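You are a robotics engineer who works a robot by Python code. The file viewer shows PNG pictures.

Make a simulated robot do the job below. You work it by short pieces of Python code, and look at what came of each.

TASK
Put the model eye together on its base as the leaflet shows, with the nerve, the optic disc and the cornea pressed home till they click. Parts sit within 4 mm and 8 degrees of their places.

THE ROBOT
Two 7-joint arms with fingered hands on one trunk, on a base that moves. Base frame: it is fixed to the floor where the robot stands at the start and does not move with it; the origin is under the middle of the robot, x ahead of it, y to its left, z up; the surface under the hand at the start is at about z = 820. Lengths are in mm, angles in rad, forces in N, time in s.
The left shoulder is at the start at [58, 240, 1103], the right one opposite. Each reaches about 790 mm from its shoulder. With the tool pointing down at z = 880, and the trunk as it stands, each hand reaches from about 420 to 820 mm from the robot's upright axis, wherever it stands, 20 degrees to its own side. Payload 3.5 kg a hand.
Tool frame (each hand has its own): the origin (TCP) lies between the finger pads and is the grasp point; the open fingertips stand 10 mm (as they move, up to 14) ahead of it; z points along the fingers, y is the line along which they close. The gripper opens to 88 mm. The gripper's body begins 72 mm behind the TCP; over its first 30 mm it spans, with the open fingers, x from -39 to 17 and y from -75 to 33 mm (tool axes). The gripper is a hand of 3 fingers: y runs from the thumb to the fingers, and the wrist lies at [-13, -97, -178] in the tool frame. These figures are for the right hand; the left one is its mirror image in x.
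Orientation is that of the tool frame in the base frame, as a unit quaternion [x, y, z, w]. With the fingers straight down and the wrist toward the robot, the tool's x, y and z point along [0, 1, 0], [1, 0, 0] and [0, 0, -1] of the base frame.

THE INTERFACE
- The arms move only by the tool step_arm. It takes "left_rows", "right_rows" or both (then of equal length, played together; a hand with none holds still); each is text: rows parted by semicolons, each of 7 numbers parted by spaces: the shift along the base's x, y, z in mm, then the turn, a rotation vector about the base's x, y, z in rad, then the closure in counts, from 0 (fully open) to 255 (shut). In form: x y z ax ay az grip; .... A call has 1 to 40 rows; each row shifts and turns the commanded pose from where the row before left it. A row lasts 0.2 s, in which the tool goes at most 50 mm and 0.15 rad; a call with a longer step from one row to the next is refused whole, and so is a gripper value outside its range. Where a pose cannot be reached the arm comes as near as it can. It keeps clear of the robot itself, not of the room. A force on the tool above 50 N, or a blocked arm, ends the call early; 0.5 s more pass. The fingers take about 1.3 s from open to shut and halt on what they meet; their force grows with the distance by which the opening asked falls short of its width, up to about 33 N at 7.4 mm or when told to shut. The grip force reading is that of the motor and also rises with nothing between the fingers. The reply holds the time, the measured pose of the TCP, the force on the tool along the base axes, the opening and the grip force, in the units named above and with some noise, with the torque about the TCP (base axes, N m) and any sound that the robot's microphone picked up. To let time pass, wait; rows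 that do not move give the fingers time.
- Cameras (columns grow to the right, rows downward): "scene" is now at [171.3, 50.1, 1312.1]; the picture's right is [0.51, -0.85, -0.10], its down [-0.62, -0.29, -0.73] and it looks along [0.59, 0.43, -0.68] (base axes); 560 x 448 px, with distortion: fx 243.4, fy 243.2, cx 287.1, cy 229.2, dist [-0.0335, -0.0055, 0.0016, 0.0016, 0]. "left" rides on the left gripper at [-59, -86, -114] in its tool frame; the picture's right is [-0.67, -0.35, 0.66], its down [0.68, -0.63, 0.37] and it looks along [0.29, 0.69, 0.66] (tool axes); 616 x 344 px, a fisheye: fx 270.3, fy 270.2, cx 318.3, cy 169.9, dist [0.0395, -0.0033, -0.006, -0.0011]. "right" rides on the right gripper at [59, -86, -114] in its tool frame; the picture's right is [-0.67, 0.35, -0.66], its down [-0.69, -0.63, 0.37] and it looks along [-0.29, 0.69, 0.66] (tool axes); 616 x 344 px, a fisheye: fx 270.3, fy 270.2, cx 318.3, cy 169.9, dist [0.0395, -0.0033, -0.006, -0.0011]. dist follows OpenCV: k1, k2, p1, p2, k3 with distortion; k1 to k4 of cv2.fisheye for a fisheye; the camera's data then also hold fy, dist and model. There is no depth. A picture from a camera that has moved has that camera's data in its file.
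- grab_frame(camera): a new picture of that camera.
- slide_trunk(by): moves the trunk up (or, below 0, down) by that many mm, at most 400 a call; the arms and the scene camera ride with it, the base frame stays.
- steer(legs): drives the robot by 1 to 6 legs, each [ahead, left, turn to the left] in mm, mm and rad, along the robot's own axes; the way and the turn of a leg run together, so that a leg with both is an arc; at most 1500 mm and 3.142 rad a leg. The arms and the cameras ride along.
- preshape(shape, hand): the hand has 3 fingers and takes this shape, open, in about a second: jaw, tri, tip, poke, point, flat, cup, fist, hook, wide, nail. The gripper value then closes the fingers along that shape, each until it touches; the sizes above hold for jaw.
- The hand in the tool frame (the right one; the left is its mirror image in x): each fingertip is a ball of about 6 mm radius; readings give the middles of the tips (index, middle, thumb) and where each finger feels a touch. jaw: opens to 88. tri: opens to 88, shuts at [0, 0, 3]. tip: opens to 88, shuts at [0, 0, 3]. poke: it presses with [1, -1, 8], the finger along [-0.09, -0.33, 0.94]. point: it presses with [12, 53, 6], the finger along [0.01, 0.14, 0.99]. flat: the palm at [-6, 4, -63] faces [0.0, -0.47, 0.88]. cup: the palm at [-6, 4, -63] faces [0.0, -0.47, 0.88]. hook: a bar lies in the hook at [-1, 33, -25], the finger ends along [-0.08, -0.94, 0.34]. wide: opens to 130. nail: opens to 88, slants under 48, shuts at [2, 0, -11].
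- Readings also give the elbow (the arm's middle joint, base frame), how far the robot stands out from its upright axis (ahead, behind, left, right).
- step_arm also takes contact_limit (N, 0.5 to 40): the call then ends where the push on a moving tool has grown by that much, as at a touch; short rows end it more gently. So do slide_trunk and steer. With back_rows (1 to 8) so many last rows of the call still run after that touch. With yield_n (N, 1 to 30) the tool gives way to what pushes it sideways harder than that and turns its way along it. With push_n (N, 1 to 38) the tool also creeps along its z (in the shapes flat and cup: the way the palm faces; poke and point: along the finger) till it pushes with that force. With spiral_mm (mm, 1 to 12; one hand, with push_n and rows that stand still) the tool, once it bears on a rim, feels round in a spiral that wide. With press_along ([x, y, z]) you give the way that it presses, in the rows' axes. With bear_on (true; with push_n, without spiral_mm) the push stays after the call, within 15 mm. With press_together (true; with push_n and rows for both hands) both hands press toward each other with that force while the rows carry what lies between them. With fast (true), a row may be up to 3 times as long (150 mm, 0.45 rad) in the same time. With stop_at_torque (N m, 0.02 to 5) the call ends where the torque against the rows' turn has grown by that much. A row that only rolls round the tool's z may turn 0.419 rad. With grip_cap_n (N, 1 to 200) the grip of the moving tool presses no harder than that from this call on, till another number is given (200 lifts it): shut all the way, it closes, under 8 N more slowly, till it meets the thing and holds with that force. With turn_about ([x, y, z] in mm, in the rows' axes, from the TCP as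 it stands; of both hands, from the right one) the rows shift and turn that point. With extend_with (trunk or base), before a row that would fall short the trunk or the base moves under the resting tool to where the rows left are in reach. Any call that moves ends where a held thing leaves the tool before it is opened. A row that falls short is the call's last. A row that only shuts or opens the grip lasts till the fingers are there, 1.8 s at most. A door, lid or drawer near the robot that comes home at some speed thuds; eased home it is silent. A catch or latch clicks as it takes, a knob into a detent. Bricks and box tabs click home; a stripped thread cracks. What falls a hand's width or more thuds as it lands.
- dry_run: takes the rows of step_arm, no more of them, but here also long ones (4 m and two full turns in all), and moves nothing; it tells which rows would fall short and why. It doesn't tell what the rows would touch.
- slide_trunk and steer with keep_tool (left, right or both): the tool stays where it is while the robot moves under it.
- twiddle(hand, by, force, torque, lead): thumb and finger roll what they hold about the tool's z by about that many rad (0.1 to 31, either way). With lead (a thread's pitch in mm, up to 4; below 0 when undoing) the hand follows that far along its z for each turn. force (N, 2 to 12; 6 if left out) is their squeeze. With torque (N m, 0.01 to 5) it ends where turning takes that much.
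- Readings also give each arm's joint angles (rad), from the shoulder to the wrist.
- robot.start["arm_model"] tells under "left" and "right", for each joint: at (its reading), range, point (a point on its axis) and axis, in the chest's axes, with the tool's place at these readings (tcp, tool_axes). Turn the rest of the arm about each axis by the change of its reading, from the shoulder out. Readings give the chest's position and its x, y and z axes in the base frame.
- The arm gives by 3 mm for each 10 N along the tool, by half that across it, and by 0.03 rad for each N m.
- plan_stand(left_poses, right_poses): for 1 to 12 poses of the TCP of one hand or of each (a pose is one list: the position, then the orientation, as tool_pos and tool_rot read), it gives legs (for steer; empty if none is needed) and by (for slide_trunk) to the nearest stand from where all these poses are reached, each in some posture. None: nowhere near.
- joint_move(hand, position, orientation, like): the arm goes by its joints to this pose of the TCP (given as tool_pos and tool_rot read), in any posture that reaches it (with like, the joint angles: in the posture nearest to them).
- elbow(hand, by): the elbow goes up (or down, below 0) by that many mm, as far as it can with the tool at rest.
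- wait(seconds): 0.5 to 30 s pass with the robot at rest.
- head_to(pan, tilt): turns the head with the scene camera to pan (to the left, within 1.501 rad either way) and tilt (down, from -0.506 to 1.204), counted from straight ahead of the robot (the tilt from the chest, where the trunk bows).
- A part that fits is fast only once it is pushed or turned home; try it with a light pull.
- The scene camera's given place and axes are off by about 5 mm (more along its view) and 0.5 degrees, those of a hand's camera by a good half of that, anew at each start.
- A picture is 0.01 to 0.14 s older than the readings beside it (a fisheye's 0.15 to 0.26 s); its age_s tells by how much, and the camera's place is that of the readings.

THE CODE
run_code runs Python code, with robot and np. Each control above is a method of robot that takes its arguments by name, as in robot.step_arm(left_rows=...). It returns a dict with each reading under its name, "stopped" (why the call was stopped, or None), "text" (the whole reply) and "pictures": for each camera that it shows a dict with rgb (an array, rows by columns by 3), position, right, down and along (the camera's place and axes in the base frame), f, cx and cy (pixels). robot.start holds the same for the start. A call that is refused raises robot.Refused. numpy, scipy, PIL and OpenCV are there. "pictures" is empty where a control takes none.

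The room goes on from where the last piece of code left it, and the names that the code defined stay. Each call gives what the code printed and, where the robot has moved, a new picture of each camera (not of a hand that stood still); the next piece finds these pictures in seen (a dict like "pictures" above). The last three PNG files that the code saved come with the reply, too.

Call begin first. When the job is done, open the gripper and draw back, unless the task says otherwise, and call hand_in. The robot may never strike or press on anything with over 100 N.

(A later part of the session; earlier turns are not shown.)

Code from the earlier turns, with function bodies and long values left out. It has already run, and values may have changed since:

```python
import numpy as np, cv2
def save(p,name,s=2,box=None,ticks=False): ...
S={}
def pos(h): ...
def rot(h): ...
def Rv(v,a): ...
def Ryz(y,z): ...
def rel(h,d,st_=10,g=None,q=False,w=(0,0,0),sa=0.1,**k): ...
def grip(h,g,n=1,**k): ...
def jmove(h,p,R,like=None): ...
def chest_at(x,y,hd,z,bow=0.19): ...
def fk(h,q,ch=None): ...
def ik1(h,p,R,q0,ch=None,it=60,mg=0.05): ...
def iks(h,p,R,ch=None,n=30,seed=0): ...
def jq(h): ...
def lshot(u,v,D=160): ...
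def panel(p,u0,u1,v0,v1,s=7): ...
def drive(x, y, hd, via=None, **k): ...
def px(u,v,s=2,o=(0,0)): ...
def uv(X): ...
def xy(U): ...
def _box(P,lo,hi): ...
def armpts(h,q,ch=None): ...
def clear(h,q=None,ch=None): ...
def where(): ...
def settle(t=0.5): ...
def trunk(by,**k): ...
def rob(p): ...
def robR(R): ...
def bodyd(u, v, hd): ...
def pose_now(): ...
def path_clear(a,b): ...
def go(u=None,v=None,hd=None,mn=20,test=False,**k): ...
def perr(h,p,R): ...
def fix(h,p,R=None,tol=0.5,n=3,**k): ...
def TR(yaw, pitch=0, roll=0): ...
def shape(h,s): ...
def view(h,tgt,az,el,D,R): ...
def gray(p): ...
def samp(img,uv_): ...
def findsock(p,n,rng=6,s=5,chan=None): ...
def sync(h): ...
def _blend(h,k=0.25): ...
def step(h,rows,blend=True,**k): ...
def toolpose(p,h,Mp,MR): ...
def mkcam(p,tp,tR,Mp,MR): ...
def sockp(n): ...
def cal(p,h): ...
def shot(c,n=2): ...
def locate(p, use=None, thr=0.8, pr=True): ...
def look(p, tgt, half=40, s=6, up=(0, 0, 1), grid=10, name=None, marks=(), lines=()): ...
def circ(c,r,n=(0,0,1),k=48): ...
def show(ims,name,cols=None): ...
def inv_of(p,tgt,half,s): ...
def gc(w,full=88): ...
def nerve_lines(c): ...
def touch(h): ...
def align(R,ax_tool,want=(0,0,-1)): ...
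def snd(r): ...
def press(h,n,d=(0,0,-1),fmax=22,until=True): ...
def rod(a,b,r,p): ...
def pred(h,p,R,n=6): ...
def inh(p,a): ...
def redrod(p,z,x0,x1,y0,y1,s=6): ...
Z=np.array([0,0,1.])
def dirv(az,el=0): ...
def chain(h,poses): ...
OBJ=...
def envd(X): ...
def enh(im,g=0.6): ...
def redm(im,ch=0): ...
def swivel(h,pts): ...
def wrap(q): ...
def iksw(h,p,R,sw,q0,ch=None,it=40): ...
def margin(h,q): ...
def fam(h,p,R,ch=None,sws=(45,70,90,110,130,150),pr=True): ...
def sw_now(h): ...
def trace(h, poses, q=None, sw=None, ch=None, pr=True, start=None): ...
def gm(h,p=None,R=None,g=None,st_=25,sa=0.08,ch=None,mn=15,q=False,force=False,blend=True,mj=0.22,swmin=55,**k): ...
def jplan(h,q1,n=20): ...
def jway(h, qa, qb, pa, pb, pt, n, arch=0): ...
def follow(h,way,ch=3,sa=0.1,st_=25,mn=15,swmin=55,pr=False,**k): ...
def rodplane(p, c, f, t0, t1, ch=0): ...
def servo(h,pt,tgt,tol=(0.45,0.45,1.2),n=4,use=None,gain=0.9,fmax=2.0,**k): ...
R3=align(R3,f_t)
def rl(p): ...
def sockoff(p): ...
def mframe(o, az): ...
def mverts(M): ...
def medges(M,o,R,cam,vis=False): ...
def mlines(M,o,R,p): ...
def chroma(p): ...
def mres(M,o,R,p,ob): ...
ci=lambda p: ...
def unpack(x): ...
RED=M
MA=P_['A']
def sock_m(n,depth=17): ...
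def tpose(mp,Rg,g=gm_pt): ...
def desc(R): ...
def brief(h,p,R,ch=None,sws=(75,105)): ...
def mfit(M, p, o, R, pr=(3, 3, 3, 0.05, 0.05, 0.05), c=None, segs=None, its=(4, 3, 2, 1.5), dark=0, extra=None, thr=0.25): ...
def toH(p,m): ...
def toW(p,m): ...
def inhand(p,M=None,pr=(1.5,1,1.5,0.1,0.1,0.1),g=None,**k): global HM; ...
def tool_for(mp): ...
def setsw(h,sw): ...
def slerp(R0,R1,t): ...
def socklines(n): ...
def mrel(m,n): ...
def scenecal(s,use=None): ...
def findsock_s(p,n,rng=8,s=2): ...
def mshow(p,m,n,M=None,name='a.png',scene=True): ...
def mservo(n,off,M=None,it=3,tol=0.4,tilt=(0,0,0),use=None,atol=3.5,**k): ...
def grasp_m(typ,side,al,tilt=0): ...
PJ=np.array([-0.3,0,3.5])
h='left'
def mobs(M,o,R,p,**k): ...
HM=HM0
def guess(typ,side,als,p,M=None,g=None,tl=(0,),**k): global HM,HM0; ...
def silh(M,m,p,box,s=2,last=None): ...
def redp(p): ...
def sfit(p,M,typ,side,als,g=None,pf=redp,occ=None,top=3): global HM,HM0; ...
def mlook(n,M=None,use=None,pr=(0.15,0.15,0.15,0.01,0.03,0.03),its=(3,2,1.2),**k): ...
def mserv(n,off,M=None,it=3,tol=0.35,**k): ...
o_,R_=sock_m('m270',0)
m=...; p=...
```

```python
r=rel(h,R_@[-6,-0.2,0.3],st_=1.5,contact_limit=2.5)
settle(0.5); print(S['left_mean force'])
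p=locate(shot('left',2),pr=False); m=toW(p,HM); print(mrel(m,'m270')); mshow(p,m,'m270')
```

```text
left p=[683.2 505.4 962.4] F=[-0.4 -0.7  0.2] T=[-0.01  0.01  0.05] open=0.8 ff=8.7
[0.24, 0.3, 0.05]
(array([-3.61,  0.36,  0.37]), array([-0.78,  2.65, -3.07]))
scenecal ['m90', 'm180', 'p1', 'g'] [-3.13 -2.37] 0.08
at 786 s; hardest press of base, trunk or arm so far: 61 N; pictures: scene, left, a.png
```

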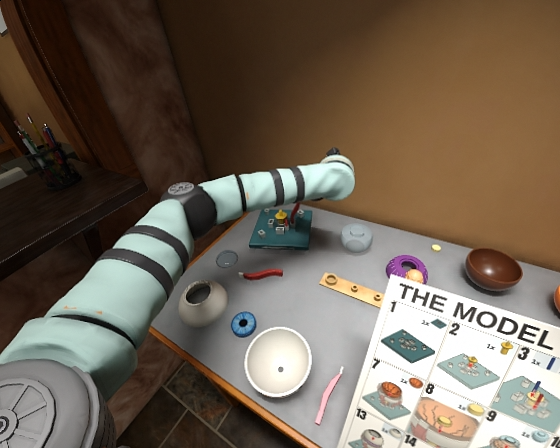

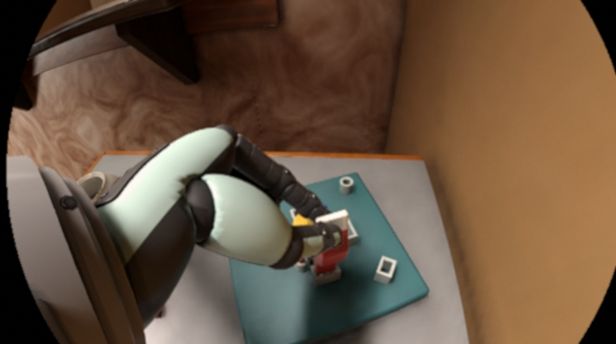

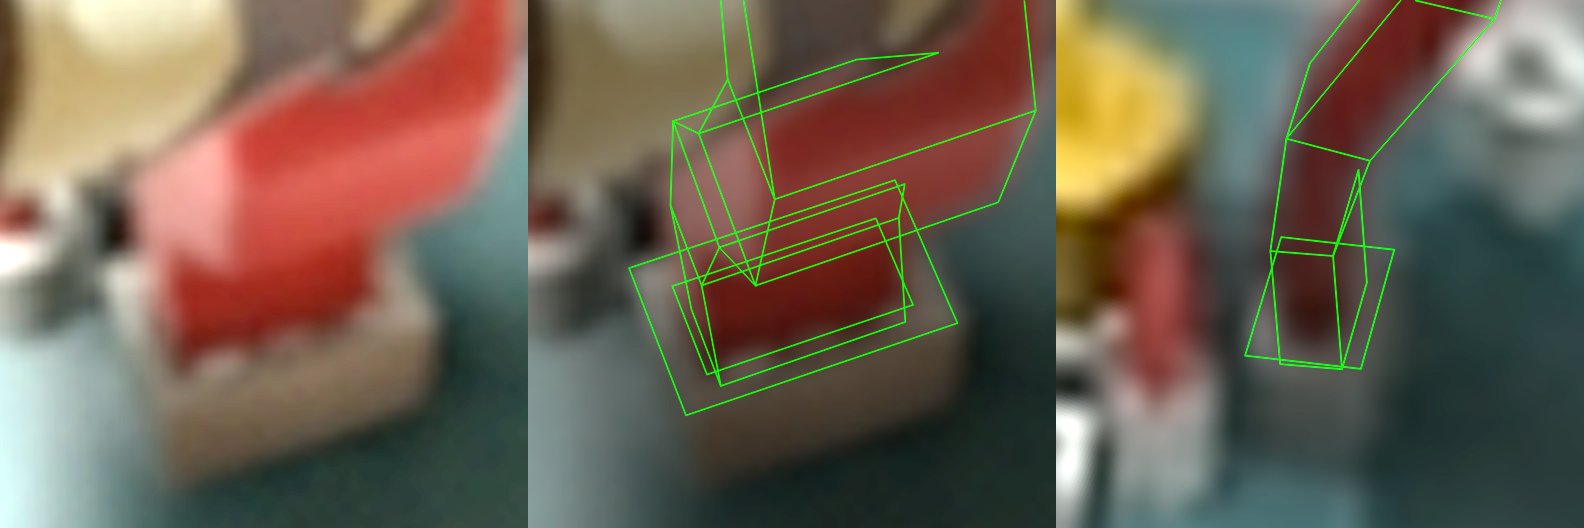

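```python
r=rel(h,R_@[-3,3,3],st_=1.5,contact_limit=2.5)
r=rel(h,R_@[-12,1,1],st_=1.5,contact_limit=3)
settle(0.5); print(S['left_mean force'])
p=locate(shot('left',2),pr=False); m=toW(p,HM); print(mrel(m,'m270'),'pinch',R_.T@(inh(p,PJ)-o_)); mshow(p,m,'m270')
```

```text
left p=[685.4 505.1 958.9] F=[0.  0.  0.3] T=[0.01 0.02 0.05] open=0.8 ff=9.5
left p=[687.7 504.6 946.4] F=[ 1.2 -1.   1.5] T=[-0.01  0.    0.01] open=0.9 ff=8.9
[0.21, -0.88, 1.27]
(array([-18.69,   3.13,   5.06]), array([-0.89,  2.64, -2.98])) pinch [85.13 25.4  -1.47]
scenecal ['m90', 'm180', 'p2'] [-2.6  -2.03] 0.15
at 791 s; hardest press of base, trunk or arm so far: 61 N; pictures: scene, left, a.png
```

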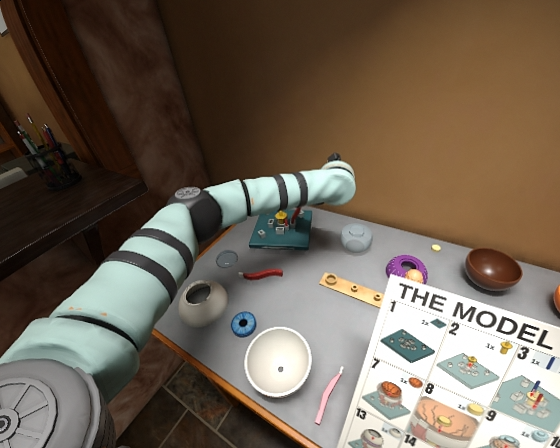

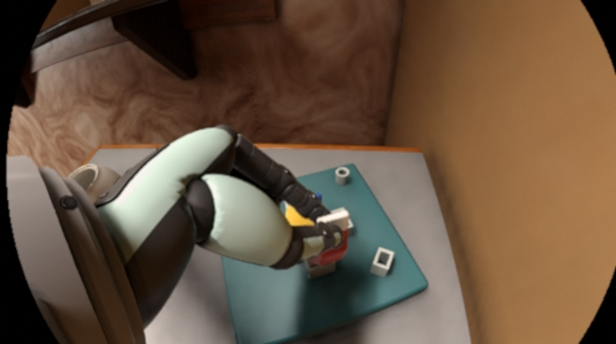

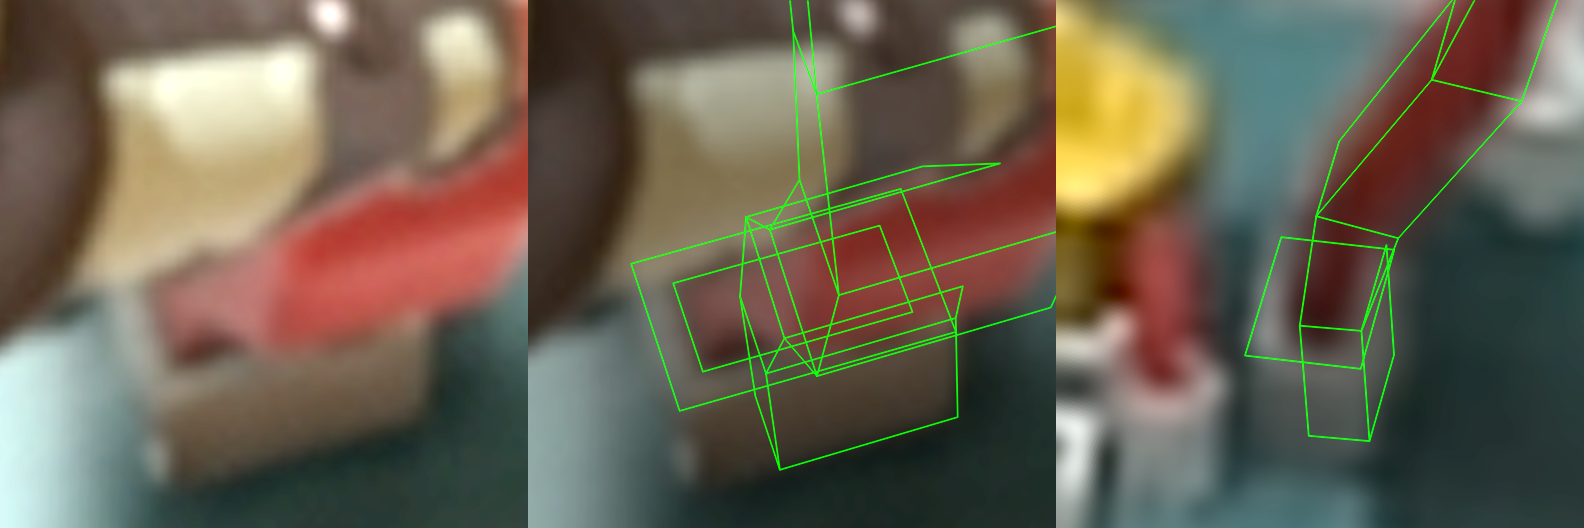

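```python
grip(h,gc(12),n=1); grip(h,gc(26),grip_cap_n=200)
sync(h); gm(h,pos(h)-rot(h)[:,2]*35+[0,0,10],st_=8)
p=locate(shot('left',2)); m=sock_m('m270',17); c=m[0]+m[1]@[60,15,0]
s=scenecal(shot('scene',3))
show([enh(look(p,c,50,5,lines=mlines(RED,*m,p)),0.8),look(s,c,70,3.5,lines=mlines(RED,*m,s))],'a.png')
```

```text
left p=[688.6 505.6 946.6] F=[ 0.1 -0.4 -0.3] T=[-0.02 -0.02 -0.02] open=10.5 ff=0.1
left p=[688.6 505.5 946.7] F=[0.2 0.3 0.4] T=[-0.05  0.01 -0.01] open=22.7 ff=0.1
err 1.8 mm 0.2 deg q [ 1.54  0.87 -1.28  1.36  1.61 -2.39 -2.47] sw 93 ('bwall', 133) left p=[666.7 492.3 982.2] F=[-0.3 -0.6 -0.2] T=[ 0.   -0.02  0.01] open=22.8 ff=0.0
locate ['m0', 'p1'] shift [ 0.96 -0.2   0.01] [-0.01 -0.04 -0.03] rms px 0.05
scenecal ['m90', 'm180', 'p2', 'g'] [-2.71 -2.18] 0.15
at 796 s; hardest press of base, trunk or arm so far: 61 N; pictures: scene, left, a.png
```

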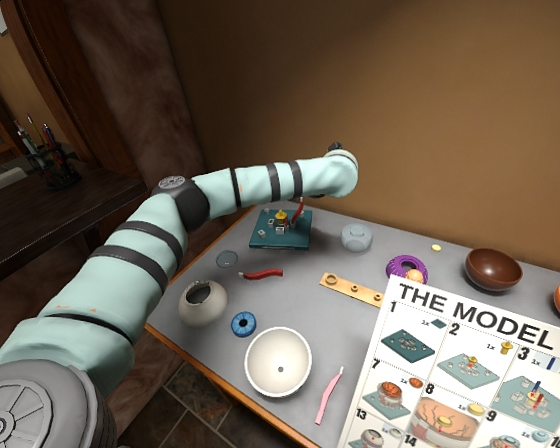

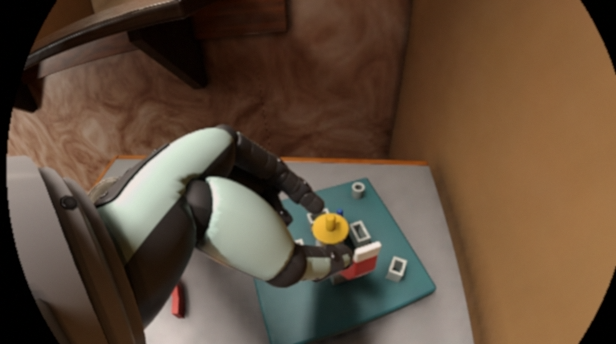

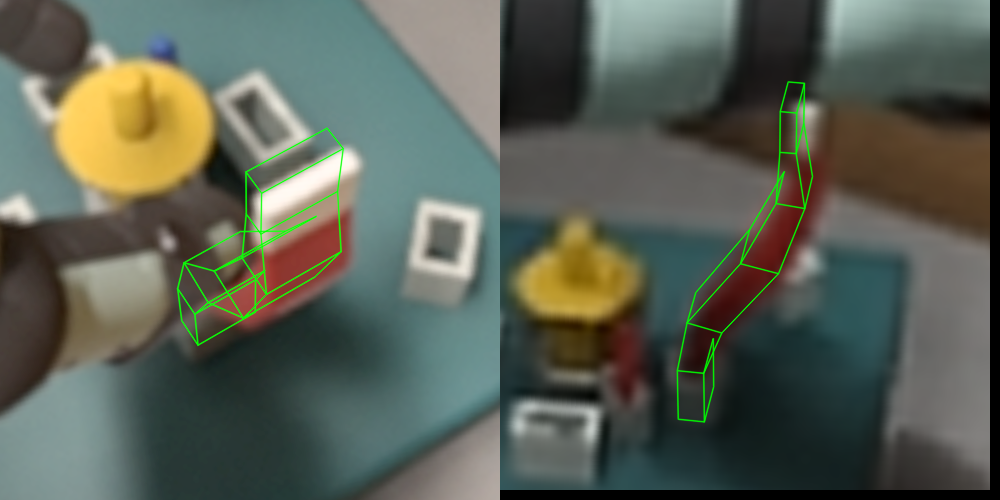

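```python
gm(h,pos(h)+[-30,-10,50],q=True)
OBJ['m270']=(list(sockp('m270')[:2]+30*dirv(-60.3)[:2]),12,955)
for al in(0,20,40):
    t_,R_=tpose(MA,grasp_m(1,1,al)); print('P',al,t_,end=' '); brief(h,t_,R_,sws=(70,95,120))
for yaz in(-150,-120,-90,-60,60,80,100,120):
    print(yaz,end=' '); brief(h,[500,380,835],TR(yaz),sws=(80,110))
```

```text
Traceback (most recent call last):
  File "code137", line 1, in <module>
    gm(h,pos(h)+[-30,-10,50],q=True)
    ~~^^^^^^^^^^^^^^^^^^^^^^^^^^^^^^
Exception: plan: (0.21, 6) ('bwall', 163) e=0.001 q=[ 1.6   0.96 -1.25  1.53  1.89 -2.65 -2.25]
at 796 s; hardest press of base, trunk or arm so far: 61 N; pictures: scene
```

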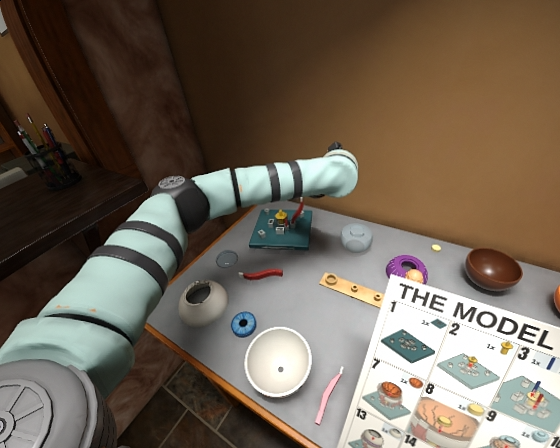

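```python
OBJ['m270']=(list(sockp('m270')[:2]+30*dirv(-60.3)[:2]),12,955)
for al in(0,20,40):
    t_,R_=tpose(MA,grasp_m(1,1,al)); print('P',al,t_,end=' '); brief(h,t_,R_,sws=(70,95,120))
for yaz in(-150,-120,-90,-60,60,80,100,120):
    print(yaz,end=' '); brief(h,[500,380,835],TR(yaz),sws=(80,110))
```

```text
P 0 [451.75 527.28 836.25] y az -157 z az 0 el -90
    b+1 sw95 [ 1.16  1.16 -1.12  1.24 -2.22  2.43 -0.36] m 0.43 ('sclera2', 79)
    b+1 sw120 [ 1.52  1.19 -1.77  1.24 -1.65  2.03 -0.22] m 0.80 ('sclera2', 79)
P 20 [451.28 528.4  836.15] y az -157 z az -67 el -70
    b+1 sw95 [ 1.06  1.21 -1.03  1.16 -1.96  2.33 -0.58] m 0.53 ('sclera2', 67)
    b+1 sw120 [ 1.42  1.26 -1.7   1.16 -1.44  2.   -0.53] m 0.86 ('sclera2', 67)
P 40 [450.85 529.42 835.63] y az -157 z az -67 el -50
    b+1 sw95 [ 0.98  1.19 -0.97  0.98 -1.83  2.41 -0.94] m 0.46 ('table', 37)
    b+1 sw120 [ 1.28  1.25 -1.6   0.99 -1.32  2.15 -0.94] m 0.71 ('table', 37)
-150 y az -150 z az 0 el -90
    b-1 sw80 [ 1.18  0.86 -0.99  1.28  2.72 -2.37 -1.23] m 0.14 ('table', 83)
    b+1 sw80 [ 1.18  0.86 -0.99  1.28 -2.19  2.37  0.13] m 0.50 ('table', 83)
    b+1 sw110 [ 1.52  0.95 -1.62  1.28 -1.53  1.91  0.26] m 0.95 ('table', 83)
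-120 y az -120 z az 0 el -90
    b-1 sw80 [ 1.07  0.98 -0.9   1.39  2.56 -1.95 -1.07] m 0.30 ('table', 83)
    b+1 sw80 [ 1.07  0.98 -0.9   1.39 -1.84  1.95  0.8 ] m 0.92 ('table', 83)
    b+1 sw110 [ 1.47  1.09 -1.59  1.4  -1.25  1.54  0.79] m 0.98 ('table', 83)
-90 y az -90 z az 0 el -90
    b-1 sw80 [ 0.91  1.1  -0.78  1.59  2.33 -1.53 -0.8 ] m 0.53 ('sclera2', 66)
    b-1 sw110 [ 1.4   1.25 -1.55  1.6   2.63 -1.11 -1.17] m 0.24 ('sclera2', 66)
    b+1 sw80 [ 0.91  1.1  -0.78  1.59 -1.71  1.53  1.45] m 0.92 ('sclera2', 67)
    b+1 sw110 [ 1.4   1.25 -1.55  1.6  -1.11  1.11  1.37] m 0.91 ('sclera2', 66)
-60 y az -60 z az 0 el -90
    b-1 sw80 [ 0.74  1.17 -0.66  1.82  1.95 -1.18 -0.32] m 0.70 ('ledge', 69)
    b-1 sw110 [ 1.33  1.38 -1.51  1.83  2.2  -0.68 -0.62] m 0.66 ('sclera2', 70)
    b+1 sw80 [ 0.74  1.17 -0.66  1.81 -1.84  1.18  2.17] m 0.70 ('ledge', 69)
    b+1 sw110 [ 1.33  1.38 -1.51  1.83 -1.29  0.68  2.17] m 0.68 ('sclera2', 70)
60 y az 60 z az 0 el -90
80 y az 80 z az 0 el -90
    b+1 sw110 [ 1.61  0.97 -1.71  1.94 -2.7   2.05 -1.21] m 0.16 ('sclera1', 68)
100 y az 100 z az 0 el -90
    b-1 sw110 [ 1.62  0.9  -1.7   1.79  2.08 -2.15 -2.7 ] m 0.31 ('sclera1', 81)
    b+1 sw110 [ 1.62  0.9  -1.7   1.79 -2.56  2.15 -1.05] m 0.30 ('sclera1', 80)
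120 y az 120 z az 0 el -90
    b-1 sw110 [ 1.62  0.85 -1.69  1.64  2.31 -2.22 -2.45] m 0.55 ('vit', 73)
    b+1 sw110 [ 1.62  0.85 -1.69  1.64 -2.4   2.22 -0.88] m 0.46 ('vit', 73)
at 796 s; hardest press of base, trunk or arm so far: 61 N; pictures: none, as the robot has not moved
```

```python
gm(h,pos(h)+[0,0,70],q=True)
RgA=grasp_m(1,1,22); tA,RA=tpose(MA,RgA)
tup=tA+[20,-30,200]
qb,e=iksw(h,tup,RA,110,[1.42,1.26,-1.7,1.16,-1.44,2.,-0.53]); print(jq(h),qb,e,margin(h,qb).min())
jplan(h,qb)
q0=jq(h)
for t_ in np.linspace(0,1,11): print(fk(h,q0+(qb-q0)*t_)[0],desc(fk(h,q0+(qb-q0)*t_)[1]))
```

```text
[ 1.67  0.91 -1.26  1.36  1.77 -2.52 -2.46] [ 1.85  1.37 -1.73  1.23 -1.62  2.51 -0.62] 0.001654816937003413 0.34852427095028915
joint path ('bwall', 117) tcp box [ 471.18  363.03 1030.51] [ 796.11  505.51 1214.09]
[ 665.16  490.58 1054.78] y az 121 z az 30 el -47
[ 708.48  502.6  1075.61] y az 124 z az 21 el -23
[ 754.19  504.55 1117.94] y az 105 z az 15 el 0
[ 786.32  486.99 1169.07] y az 61 z az 6 el 20
[ 796.11  448.86 1206.81] y az 21 z az -8 el 32
[ 782.08  402.38 1211.6 ] y az -8 z az -25 el 34
[ 746.59  368.75 1178.18] y az -38 z az -39 el 24
[ 692.55  366.54 1120.1 ] y az -114 z az -47 el 6
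[ 623.18  399.46 1063.51] y az -166 z az -51 el -17
[ 545.11  452.07 1032.77] y az -170 z az -54 el -43
[ 471.18  498.32 1036.08] y az -157 z az -67 el -68
at 798 s; hardest press of base, trunk or arm so far: 61 N; pictures: scene, left
```

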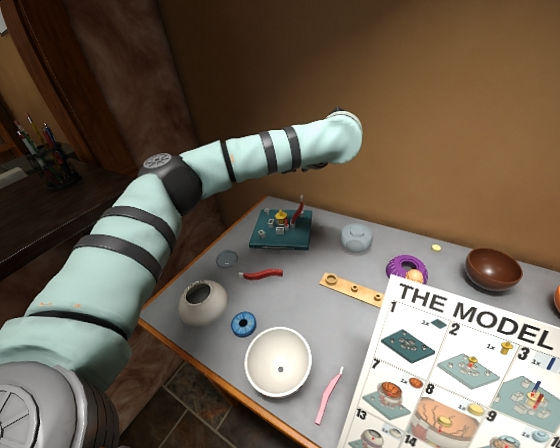

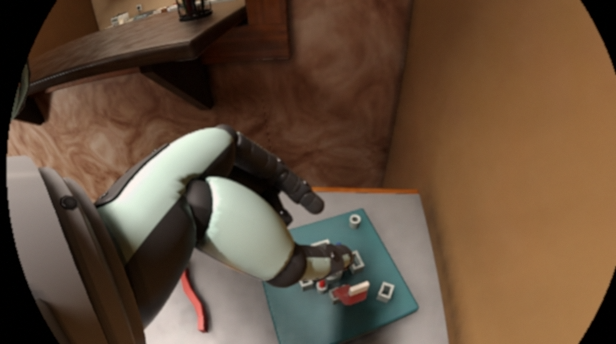

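```python
def jpath(h,qs,held=0,pr=True):
    q0=jq(h); worst=('',9999); umax=0; zmin=9999
    for q1 in qs:
        q1=np.array(q1,float); P=[]
        for t in np.linspace(0,1,16):
            q=q0+(q1-q0)*t; P.append(fk(h,q)[0]); c=min(clear(h,q).items(),key=lambda x:x[1])
            if c[1]<worst[1]: worst=c
        P=np.array(P); d=envd(P); L=P[-1]-P[0]; dev=np.linalg.norm(np.cross(P-P[0],L/np.linalg.norm(L)),axis=1).max()
        if pr: print('  to',P[-1],desc(fk(h,q1)[1]),'dev %.0f'%dev,'zmin %.0f'%P[:,2].min(),{k:int(v.min()) for k,v in d.items()},worst,'m %.2f'%margin(h,q1).min())
        q0=q1
    return worst
def jgo(h,qs):
    for q in qs:
        p_,R_,_=fk(h,np.array(q,float)); r=jmove(h,p_,R_,q); sync(h)
        if r['stopped']: raise Exception('stopped')
        if np.abs(jq(h)-q).max()>0.6: raise Exception('other posture')
qs=[[1.75,1.1,-1.5,1.75,1.2,-1.6,-2.1],[1.8,1.3,-1.6,1.8,-0.3,0.6,-1.3],qb]
jpath(h,qs)
```

```text
to [ 695.48  419.12 1065.88] y az 100 z az 1 el -10 dev 9 zmin 1055 {'ledge': 360, 'lwall': 554, 'bwall': 145, 'leaf': 358, 'table': 234, 'sclera1': 363, 'sclera2': 324, 'vit': 187, 'cil': 278, 'gland': 285, 'eye': 159, 'm270': 101} ('bwall', 134) m 0.76
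  to [ 602.07  230.73 1115.2 ] y az -96 z az -61 el 15 dev 87 zmin 1066 {'ledge': 435, 'lwall': 629, 'bwall': 126, 'leaf': 177, 'table': 245, 'sclera1': 316, 'sclera2': 370, 'vit': 187, 'cil': 263, 'gland': 169, 'eye': 204, 'm270': 132} ('bwall', 134) m 0.71
  to [ 471.18  498.32 1036.08] y az -157 z az -67 el -68 dev 43 zmin 1023 {'ledge': 266, 'lwall': 516, 'bwall': 269, 'leaf': 174, 'table': 203, 'sclera1': 213, 'sclera2': 176, 'vit': 198, 'cil': 236, 'gland': 156, 'eye': 211, 'm270': 193} ('bwall', 134) m 0.35
at 798 s; hardest press of base, trunk or arm so far: 61 N; pictures: none, as the robot has not moved
```

```python
jgo(h,qs)
gm(h,tA-RA[:,2]*70,RA)
p=shot('left',2); c=MA[0]+MA[1]@[60,15,0]
OCC=None
m=mfit(RED,p,*MA,pr=(2,2,0.3,0.003,0.003,0.03),c=[60,15,0],dark=30)
show([enh(look(p,c,70,4,up=MA[1][:,1],lines=mlines(RED,*m,p)),0.8)],'a.png')
```

```text
left p=[ 695.4  418.7 1065.9] F=[-0.1  0.4  0.2] T=[-0.01  0.04 -0.01] open=23.0 ff=0.0
[1.719, 1.093, -1.475, 1.749, 1.187, -1.614, -2.096] [317.6, 524.2, 1193.6]
left p=[ 599.6  230.6 1123.5] F=[-0.2 -0.4  0. ] T=[-0.03  0.    0.01] open=23.0 ff=0.0
[1.785, 1.314, -1.55, 1.822, -0.36, 0.593, -1.232] [263.3, 561.6, 1215.3]
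left p=[ 472.   495.8 1036.8] F=[ 0.7 -0.4 -0.4] T=[-0.02 -0.04 -0.03] open=23.1 ff=0.0
[1.866, 1.381, -1.726, 1.25, -1.607, 2.508, -0.6] [246.4, 564.7, 1220.7]
err 1.5 mm 0.3 deg q [ 1.54  1.39 -1.72  1.2  -1.51  2.2  -0.66] sw 118 ('ledge', 66) left p=[441.3 554.  900.3] F=[ 0.7  1.4 -0.1] T=[ 0.02 -0.02 -0.01] open=23.1 ff=0.0
mfit n 71 rms 0.32 shift [ 0.33 -0.01 -0.5 ] rot [ 0.32 -0.06 -0.45]
at 809 s; hardest press of base, trunk or arm so far: 61 N; pictures: scene, left, a.png
```

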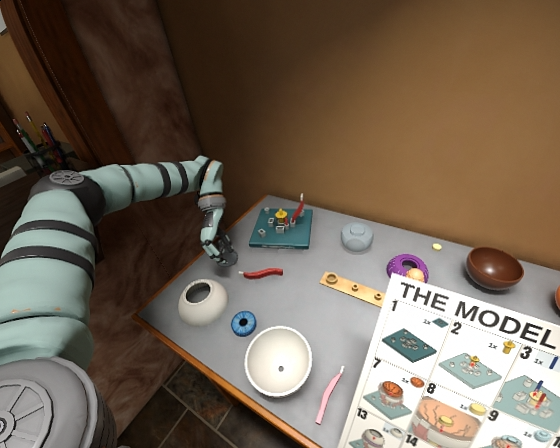

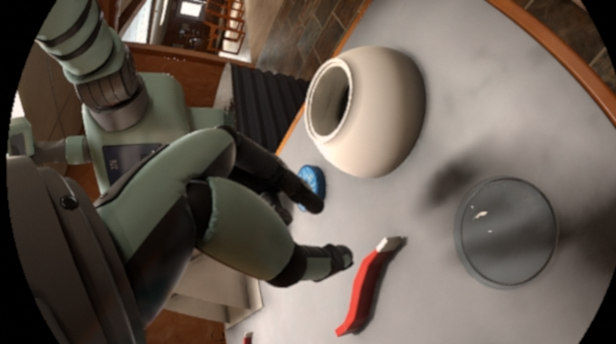

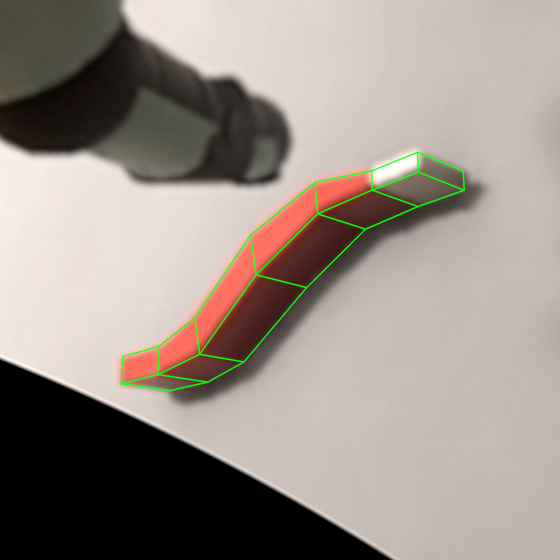

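```python
MA2=m; gm_pt=np.array([103,27.7,0.]); PJ=np.array([-0.6,0,2.6])
tA,RA=tpose(MA2,RgA,gm_pt)
gm(h,tA-RA[:,2]*18,RA,g=gc(22),st_=12)
p=shot('left',2); m=mfit(RED,p,*MA2,pr=(2,2,0.3,0.003,0.003,0.03),c=[60,15,0],dark=30)
pp=m[0]+m[1]@gm_pt; print('pinch point in tool',p['tR'].T@(pp-p['tp']))
show([enh(look(p,pp,35,8,up=MA[1][:,1],lines=mlines(RED,*m,p)),0.8)],'a.png')
```

```text
err 1.7 mm 0.2 deg q [ 1.44  1.3  -1.68  1.17 -1.47  2.08 -0.59] sw 119 ('sclera2', 76) left p=[448.2 537.2 850.6] F=[0.3 0.1 0.7] T=[ 0.   -0.02  0.01] open=21.3 ff=0.0
mfit n 41 rms 0.26 shift [ 0.09 -0.13  0.03] rot [ 0.03  0.   -0.12]
pinch point in tool [-0.03  0.25 21.49]
at 811 s; hardest press of base, trunk or arm so far: 61 N; pictures: scene, left, a.png
```

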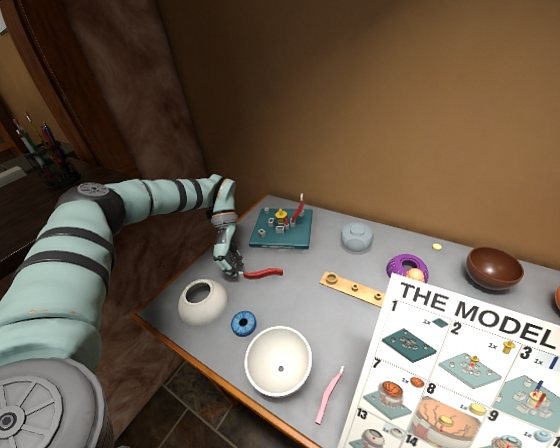

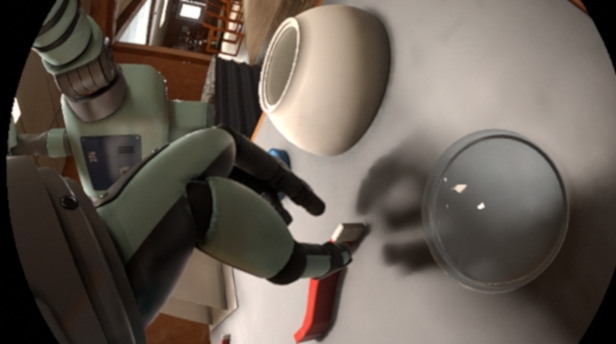

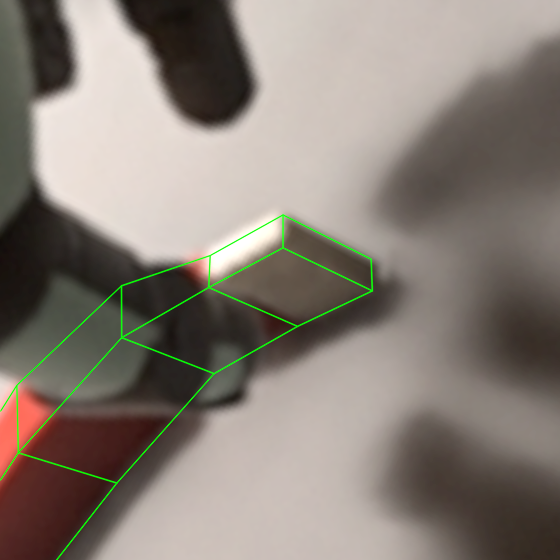

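```python
d=pp-inh(p,PJ); r=rel(h,d,st_=3,contact_limit=3)
p=shot('left',2); m=mfit(RED,p,*m,pr=(1,1,0.3,0.003,0.003,0.02),c=[60,15,0],dark=30,segs=[0,1,2]); pp=m[0]+m[1]@gm_pt; print('pinch point in tool',p['tR'].T@(pp-p['tp']))
grip(h,gc(10)); grip(h,255,n=2,grip_cap_n=3); print(S['left_touch'],S['left_fingertips'])
p=shot('left',2)
show([enh(look(p,pp,35,8,up=MA[1][:,1],lines=mlines(RED,*m,p)),0.8)],'a.png')
def standway(m,R0,a0,a1,ftool,n,g=None,hw=8.6):
    # swing the pinch point about the foot's lower edge; the tool turns by ftool of the angle
    g=gm_pt if g is None else g; piv=m[0]-hw*m[1][:,2]; ax=np.cross(m[1][:,0],Z); ax/=np.linalg.norm(ax); way=[]
    for a in np.linspace(a0,a1,n+1)[1:]:
        Rm=Rv(ax,a); R=Rv(ax,a*ftool)@R0; way.append((piv+Rm@(m[0]+m[1]@g-piv)-R@PJ,R))
    return way
way=standway(m,rot(h),0,90,0.28,12); print(way[-1][0],desc(way[-1][1])); print(trace(h,way,pr=False))
```

```text
left p=[452.3 529.2 831.4] F=[ 0.2 -0.8  0.1] T=[0.01 0.   0.  ] open=21.3 ff=0.1
mfit n 31 rms 0.25 shift [ 1.06 -0.7   0.  ] rot [ 0.01  0.01 -0.28]
pinch point in tool [-1.77 -0.23  0.89]
left p=[452.4 529.2 831.5] F=[ 0.6  0.  -0.3] T=[ 0.01 -0.01  0.03] open=10.0 ff=0.1
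left p=[452.4 529.2 831.4] F=[1.3 0.5 0.4] T=[-0.01 -0.01 -0.03] open=0.9 ff=3.1
[[-1.8, 3.3, 3.5], None, [-0.5, -2.1, 1.9]] [[-1.4, 6.7, 4.2], [7.9, -2.7, -43.2], [-0.4, -6.3, 2.0]]
[494.5  426.33 927.6 ] y az -158 z az 116 el -87
(array([ 1.81,  1.05, -1.84,  1.32, -1.56,  2.16, -0.02]), (0.7, 6), ('sclera2', 76), np.float64(0.0018742026708612578))
at 816 s; hardest press of base, trunk or arm so far: 61 N; pictures: scene, left, a.png
```

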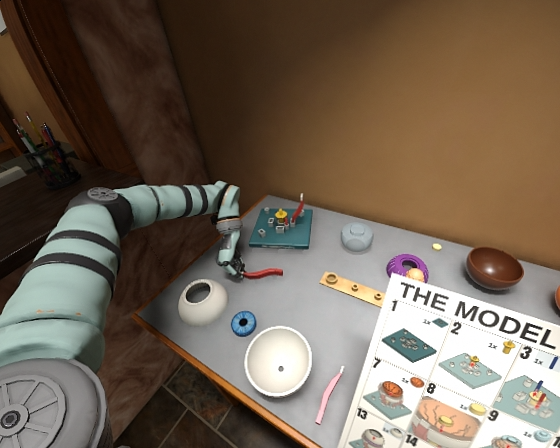

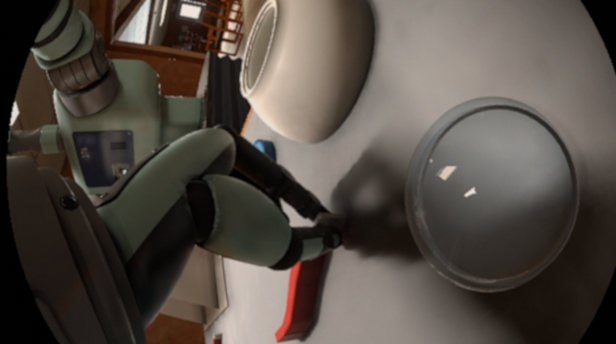

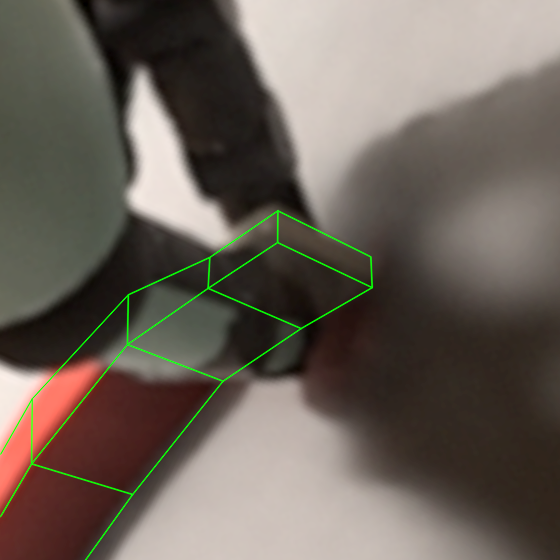

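```python
sync(h); gA=m[1].T@(inh(p,PJ)-m[0]); print(gA)
way=standway(m,rot(h),0,90,0.28,12,g=gA); way=[(a+[0,0,1.5],b) for a,b in way]
follow(h,way[:6],ch=6,st_=7); print(S['left_touch'])
p1=shot('left',1)
follow(h,way[6:],ch=6,st_=7); print(S['left_touch'])
p=shot('left',2); save(p1,'b.png',1)
m=sfit(p,RED,1,1,range(60,110,3),g=gA); c=m[0]+m[1]@[50,15,0]; print(m[0],m[1][:,0])
show([enh(look(p,c,45,6),0.8),enh(look(p,c,45,6,lines=mlines(RED,*m,p)),0.8)],'a.png')
```

```text
[101.27  27.92  -1.1 ]
left p=[466.  498.1 903.8] F=[-0.6  0.1 -0.3] T=[ 0.    0.02 -0.01] open=0.3 ff=2.6
[[-1.2, 3.0, 4.1], None, [0.5, -2.0, 3.1]]
left p=[492.5 429.  928.2] F=[ 0.4 -0.3 -0.5] T=[-0.02  0.01  0.  ] open=0.3 ff=2.9
[[-1.1, 2.5, 3.7], None, [-0.7, -1.0, 2.3]]
sfit [39.15  2.37  2.47 11.75  1.21] -1512
[546.   357.96 850.11] [-0.23  0.7   0.67]
at 824 s; hardest press of base, trunk or arm so far: 61 N; pictures: scene, left, b.png, a.png
```

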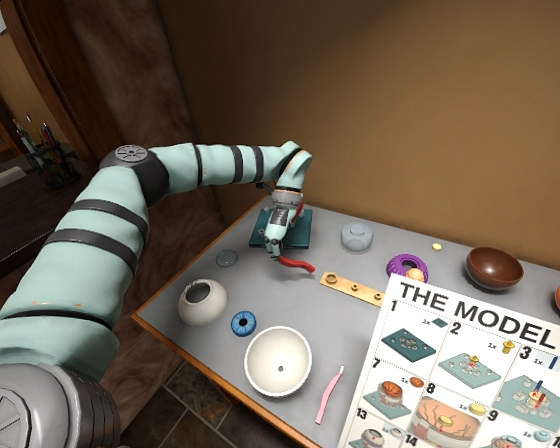

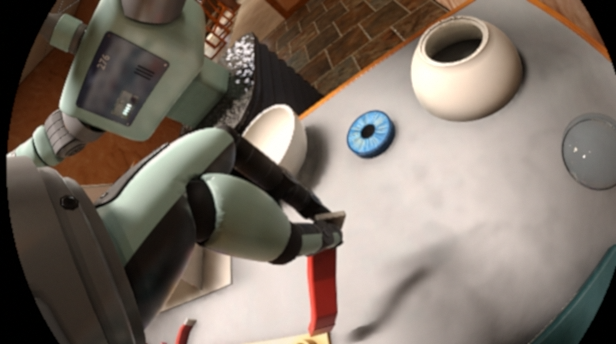

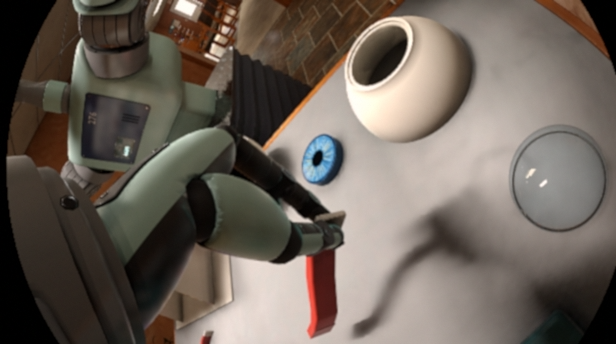

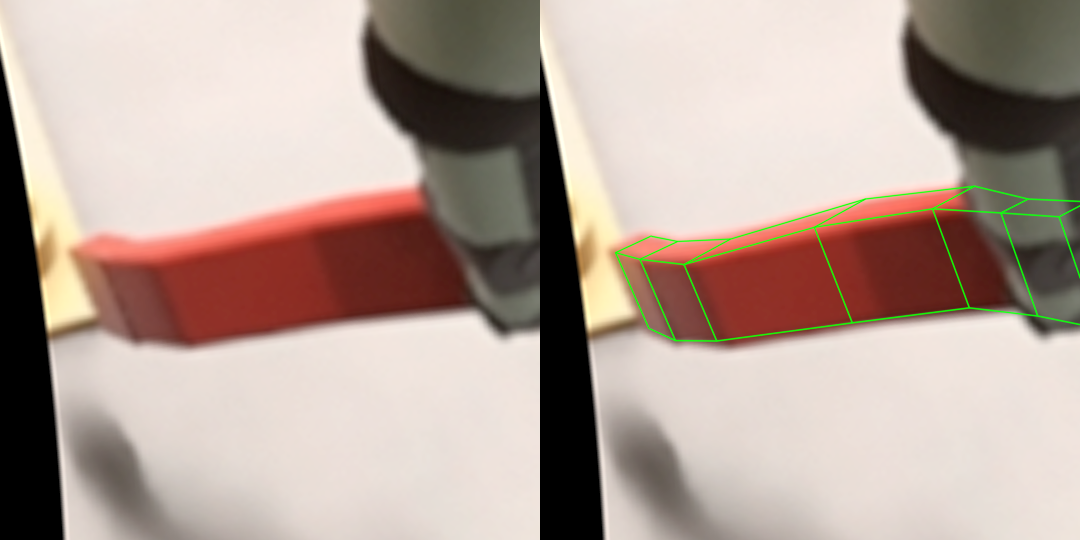

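```python
gm(h,pos(h)+[-10,25,10],q=True)
for cap in(2,1.3):
    grip(h,255,n=5,grip_cap_n=cap); 
    p=shot('left',1); m=sfit(p,RED,1,1,range(30,100,3),g=gA,occ=OCC); print(m[0],m[1][:,0],S['left_touch'])
c=m[0]+m[1]@[50,15,0]
show([enh(look(p,c,45,6),0.8),enh(look(p,c,45,6,lines=mlines(RED,*m,p)),0.8)],'a.png')
```

```text
err 3.7 mm 0.8 deg q [ 1.76  1.15 -1.74  1.35 -1.7   2.29 -0.11] sw 114 ('m270', 137) left p=[481.6 457.1 940.8] F=[-0.6 -0.4  0. ] T=[0.01 0.02 0.02] open=0.3 ff=3.3
left p=[480.4 455.6 938.2] F=[ 0.3 -0.5 -0.3] T=[-0.02  0.02 -0.03] open=0.3 ff=1.6
sfit [41.95  2.92  2.88  9.22  1.46] -1296
[530.55 390.15 857.9 ] [-0.21  0.68  0.71] [[-1.3, 2.3, 3.7], None, [0.4, -2.6, 3.2]]
left p=[480.4 455.6 938.2] F=[ 0.1 -0.3  0.2] T=[0. 0. 0.] open=0.3 ff=1.5
sfit [41.79 -0.55  3.46  9.2   2.06] -1187
[529.06 390.77 856.49] [-0.2   0.68  0.7 ] [[-0.9, 1.1, 4.3], None, [-0.9, -3.4, 3.1]]
at 829 s; hardest press of base, trunk or arm so far: 61 N; pictures: scene, left, a.png
```

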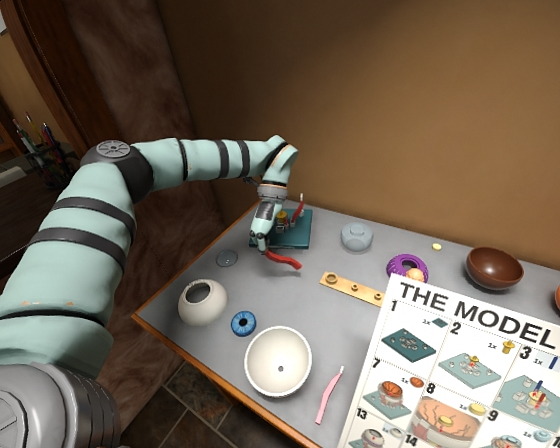

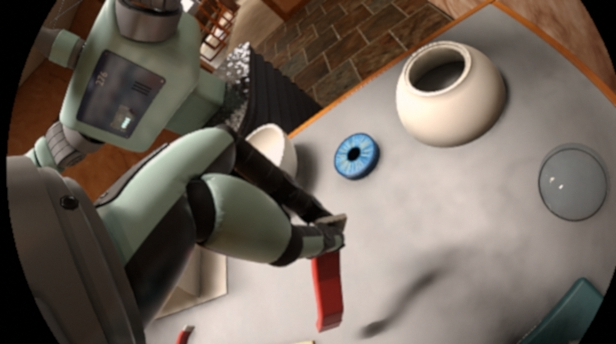

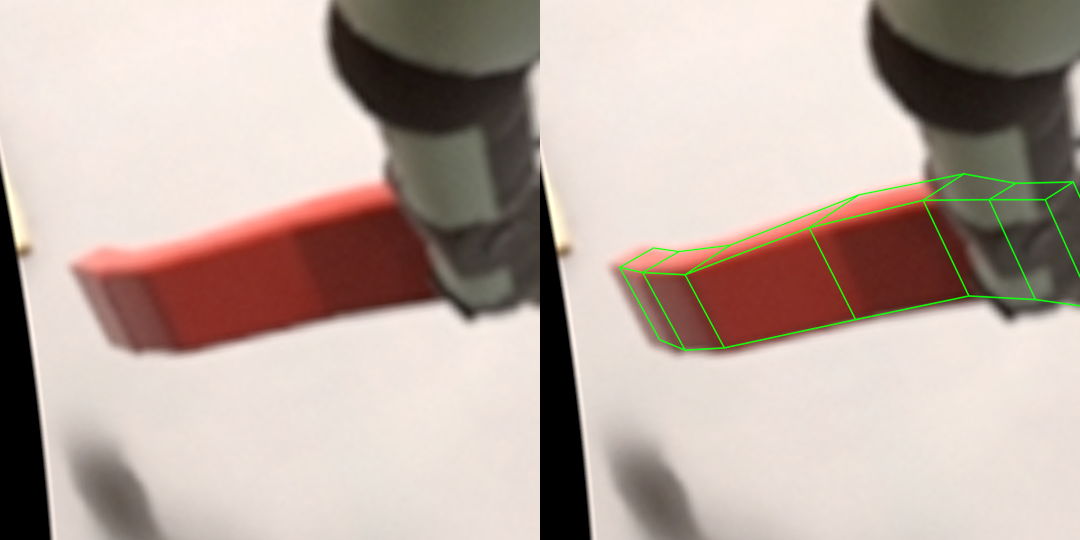

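```python
grip(h,255,n=2,grip_cap_n=4)
OCC=np.array([(150,150),(235,125),(290,170),(330,212),(341,232),(342,245),(322,253),(300,260),(283,269),(255,264),(150,240)],np.float32)
p=shot('left',2); m=sfit(p,RED,1,1,range(30,60,2),g=gA,occ=OCC); m=inhand(p,pr=(0.5,0.3,0.5,0.03,0.03,0.03),g=gA,its=(2,1.5,1),dark=20); print(m[0],m[1][:,0])
im=save(p,None,4,(230,170,400,344)); cv2.polylines(im,[((OCC-[230,170]+.5)*4).astype(np.int32)],True,(0,255,0))
c=m[0]+m[1]@[50,15,0]
show([im,enh(look(p,c,45,6,lines=mlines(RED,*m,p)),0.8)],'a.png')
az=np.degrees(np.arctan2(m[1][1,1],m[1][0,1])); print(az)
def upright(o,az): return np.array(o,float),np.array([Z,dirv(az),np.cross(Z,dirv(az))]).T
t1,R1=tool_for(upright([510,440,830],az)); print(t1,desc(R1),trace(h,[(t1,R1)],pr=False))
```

```text
left p=[480.4 455.6 938.2] F=[-0.3  0.6  0.2] T=[ 0.04 -0.01  0.  ] open=0.3 ff=4.4
sfit [43.22  2.8   5.02  0.06  0.08] -1669
mfit n 52 rms 0.18 shift [-0.04 -0.09 -1.48] rot [0.99 1.81 1.6 ]
   foot in tool [ 76.69 -21.83  70.43] rot vs grasp [-1.73  1.8  -3.46] pinch [101.32  28.03   0.46]
[527.85 395.65 864.41] [-0.21  0.69  0.7 ]
-161.32949445408246
[484.33 428.37 932.59] y az -160 z az 107 el -41 (array([ 1.73,  0.76, -1.76,  1.24, -2.59,  2.99, -0.15]), (-0.13, 6), ('vit', 117), np.float64(0.0628523596756104))
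at 830 s; hardest press of base, trunk or arm so far: 61 N; pictures: scene, a.png
```

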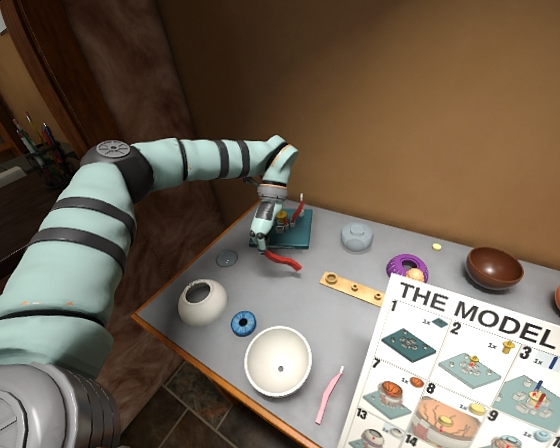

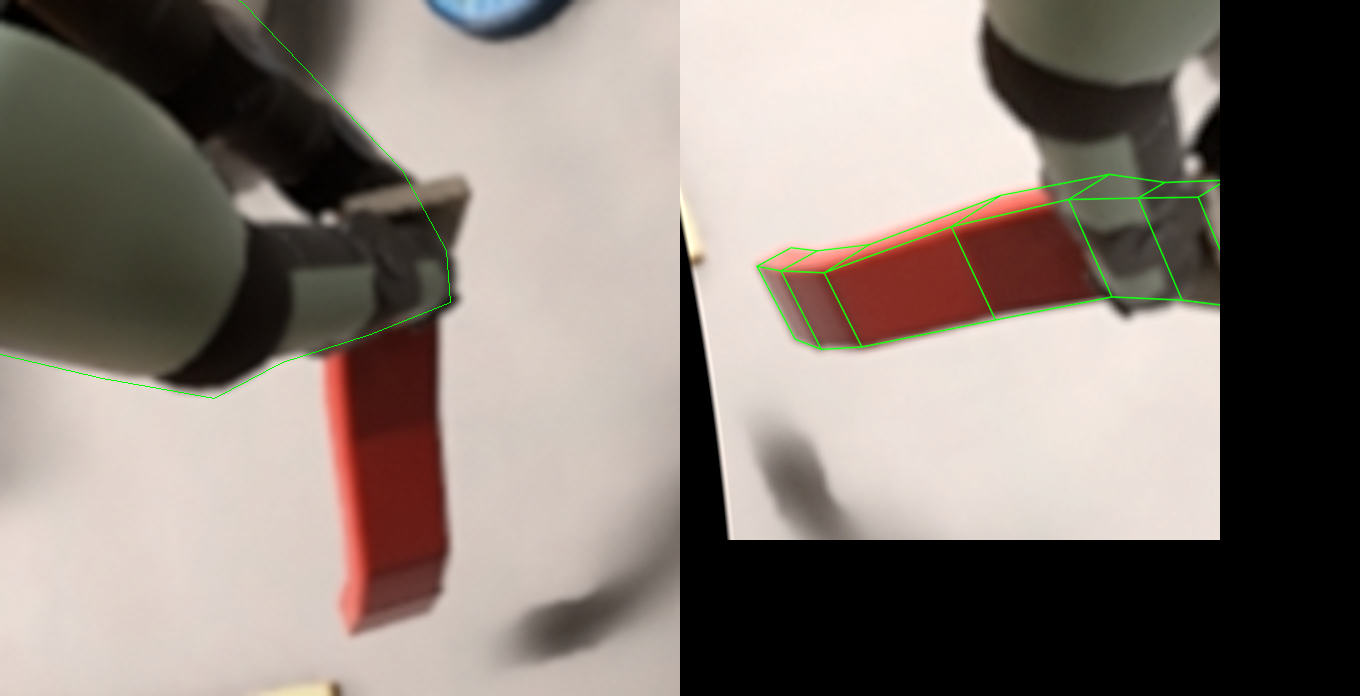

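```python
grip(h,255,n=2,grip_cap_n=6)
t1,R1=tool_for(upright([520,430,900],30)); print(t1); brief(h,t1,R1,sws=(80,100,115,130))
t2,R2=tool_for(sock_m('m0',17)); print(t2); brief(h,t2,R2,sws=(80,100,115,130))
Rm=TR(-80); Rn=Ryz(dirv(-30),dirv(60,-70))
print(trace(h,[([490,450,1000],Rm),([520,450,1000],TR(-30)),(t1,R1)]))
```

```text
left p=[480.4 455.6 938.2] F=[ 0.8  0.4 -0.5] T=[ 0.02 -0.01  0.01] open=0.3 ff=6.5
[ 542.88  446.45 1002.59]
y az 32 z az -61 el -41
    b-1 sw80 [ 0.44  1.42 -0.14  2.03  1.51 -0.9   1.63] m 0.48 ('ledge', 29)
    b+1 sw80 [ 0.44  1.42 -0.14  2.03 -2.11  0.9  -1.98] m 0.48 ('ledge', 29)
[716.08 592.95 945.24]
y az 31 z az -62 el -41
    b-1 sw80 [ 1.27  1.   -0.89  0.56  2.37 -0.94  0.41] m 0.49 ('eye', 89)
    b-1 sw100 [ 1.37  1.04 -1.3   0.56  2.75 -0.85  0.28] m 0.11 ('eye', 89)
    b+1 sw115 [ 1.47  1.05 -1.61  0.56 -0.49  0.81  2.88] m 0.12 ('eye', 89)
    b+1 sw130 [ 1.56  1.04 -1.93  0.56 -0.14  0.8   2.77] m 0.24 ('eye', 89)
    [ 2.    1.53 -1.94  1.63 -0.93  1.35  1.35] (0.62, 3) ('m270', 139) e 0.000
    [ 2.19  1.62 -2.11  1.89 -1.28  0.75  2.7 ] (0.3, 7) ('m270', 139) e 0.000
    [ 1.97  1.76 -2.05  2.06 -2.02  0.28  4.82] (-1.82, 7) ('ledge', 123) e 0.002
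(array([ 1.97,  1.76, -2.05,  2.06, -2.02,  0.28,  4.82]), (-1.82, 7), ('ledge', 123), np.float64(0.0018642300382415628))
at 830 s; hardest press of base, trunk or arm so far: 61 N; pictures: scene
```

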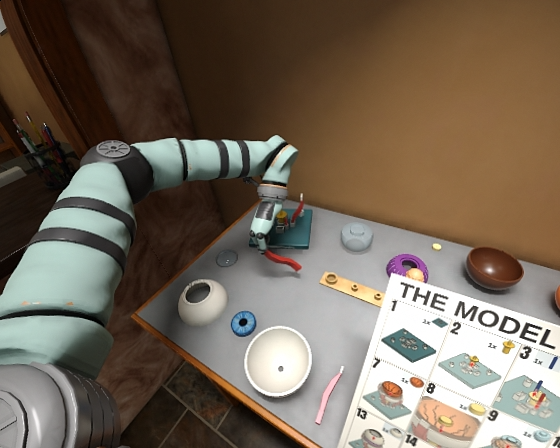

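```python
def footpath(h,qs,pt):
    q0=jq(h); P=[]
    for q1 in qs:
        for t in np.linspace(0,1,16):
            a,B,_=fk(h,q0+(np.array(q1)-q0)*t); P.append(a+B@pt)
        q0=np.array(q1,float)
    P=np.array(P); print('  held point box',P.min(0),P.max(0),{k:int(v.min()) for k,v in envd(P).items()})
gm(h,pos(h)+[30,-10,90],q=True); print(jq(h))
t3,R3=np.array([560,440,1040.]),Ryz(dirv(20),dirv(-70,-65))
qe,e=iksw(h,t3,R3,90,[1.2,1.4,-0.9,1.6,1.6,-1.0,1.2]); print(qe,e)
qs=[[1.65,1.35,-1.35,1.6,-0.4,0.8,0.3],qe]
jpath(h,qs); footpath(h,qs,HM[0])
```

```text
Traceback (most recent call last):
  File "code148", line 8, in <module>
    gm(h,pos(h)+[30,-10,90],q=True); print(jq(h))
    ~~^^^^^^^^^^^^^^^^^^^^^^^^^^^^^
Exception: plan: (0.19, 6) ('m270', 158) e=0.002 q=[ 1.93  1.06 -1.77  1.14 -1.9   2.67 -0.41]
at 830 s; hardest press of base, trunk or arm so far: 61 N; pictures: scene
```

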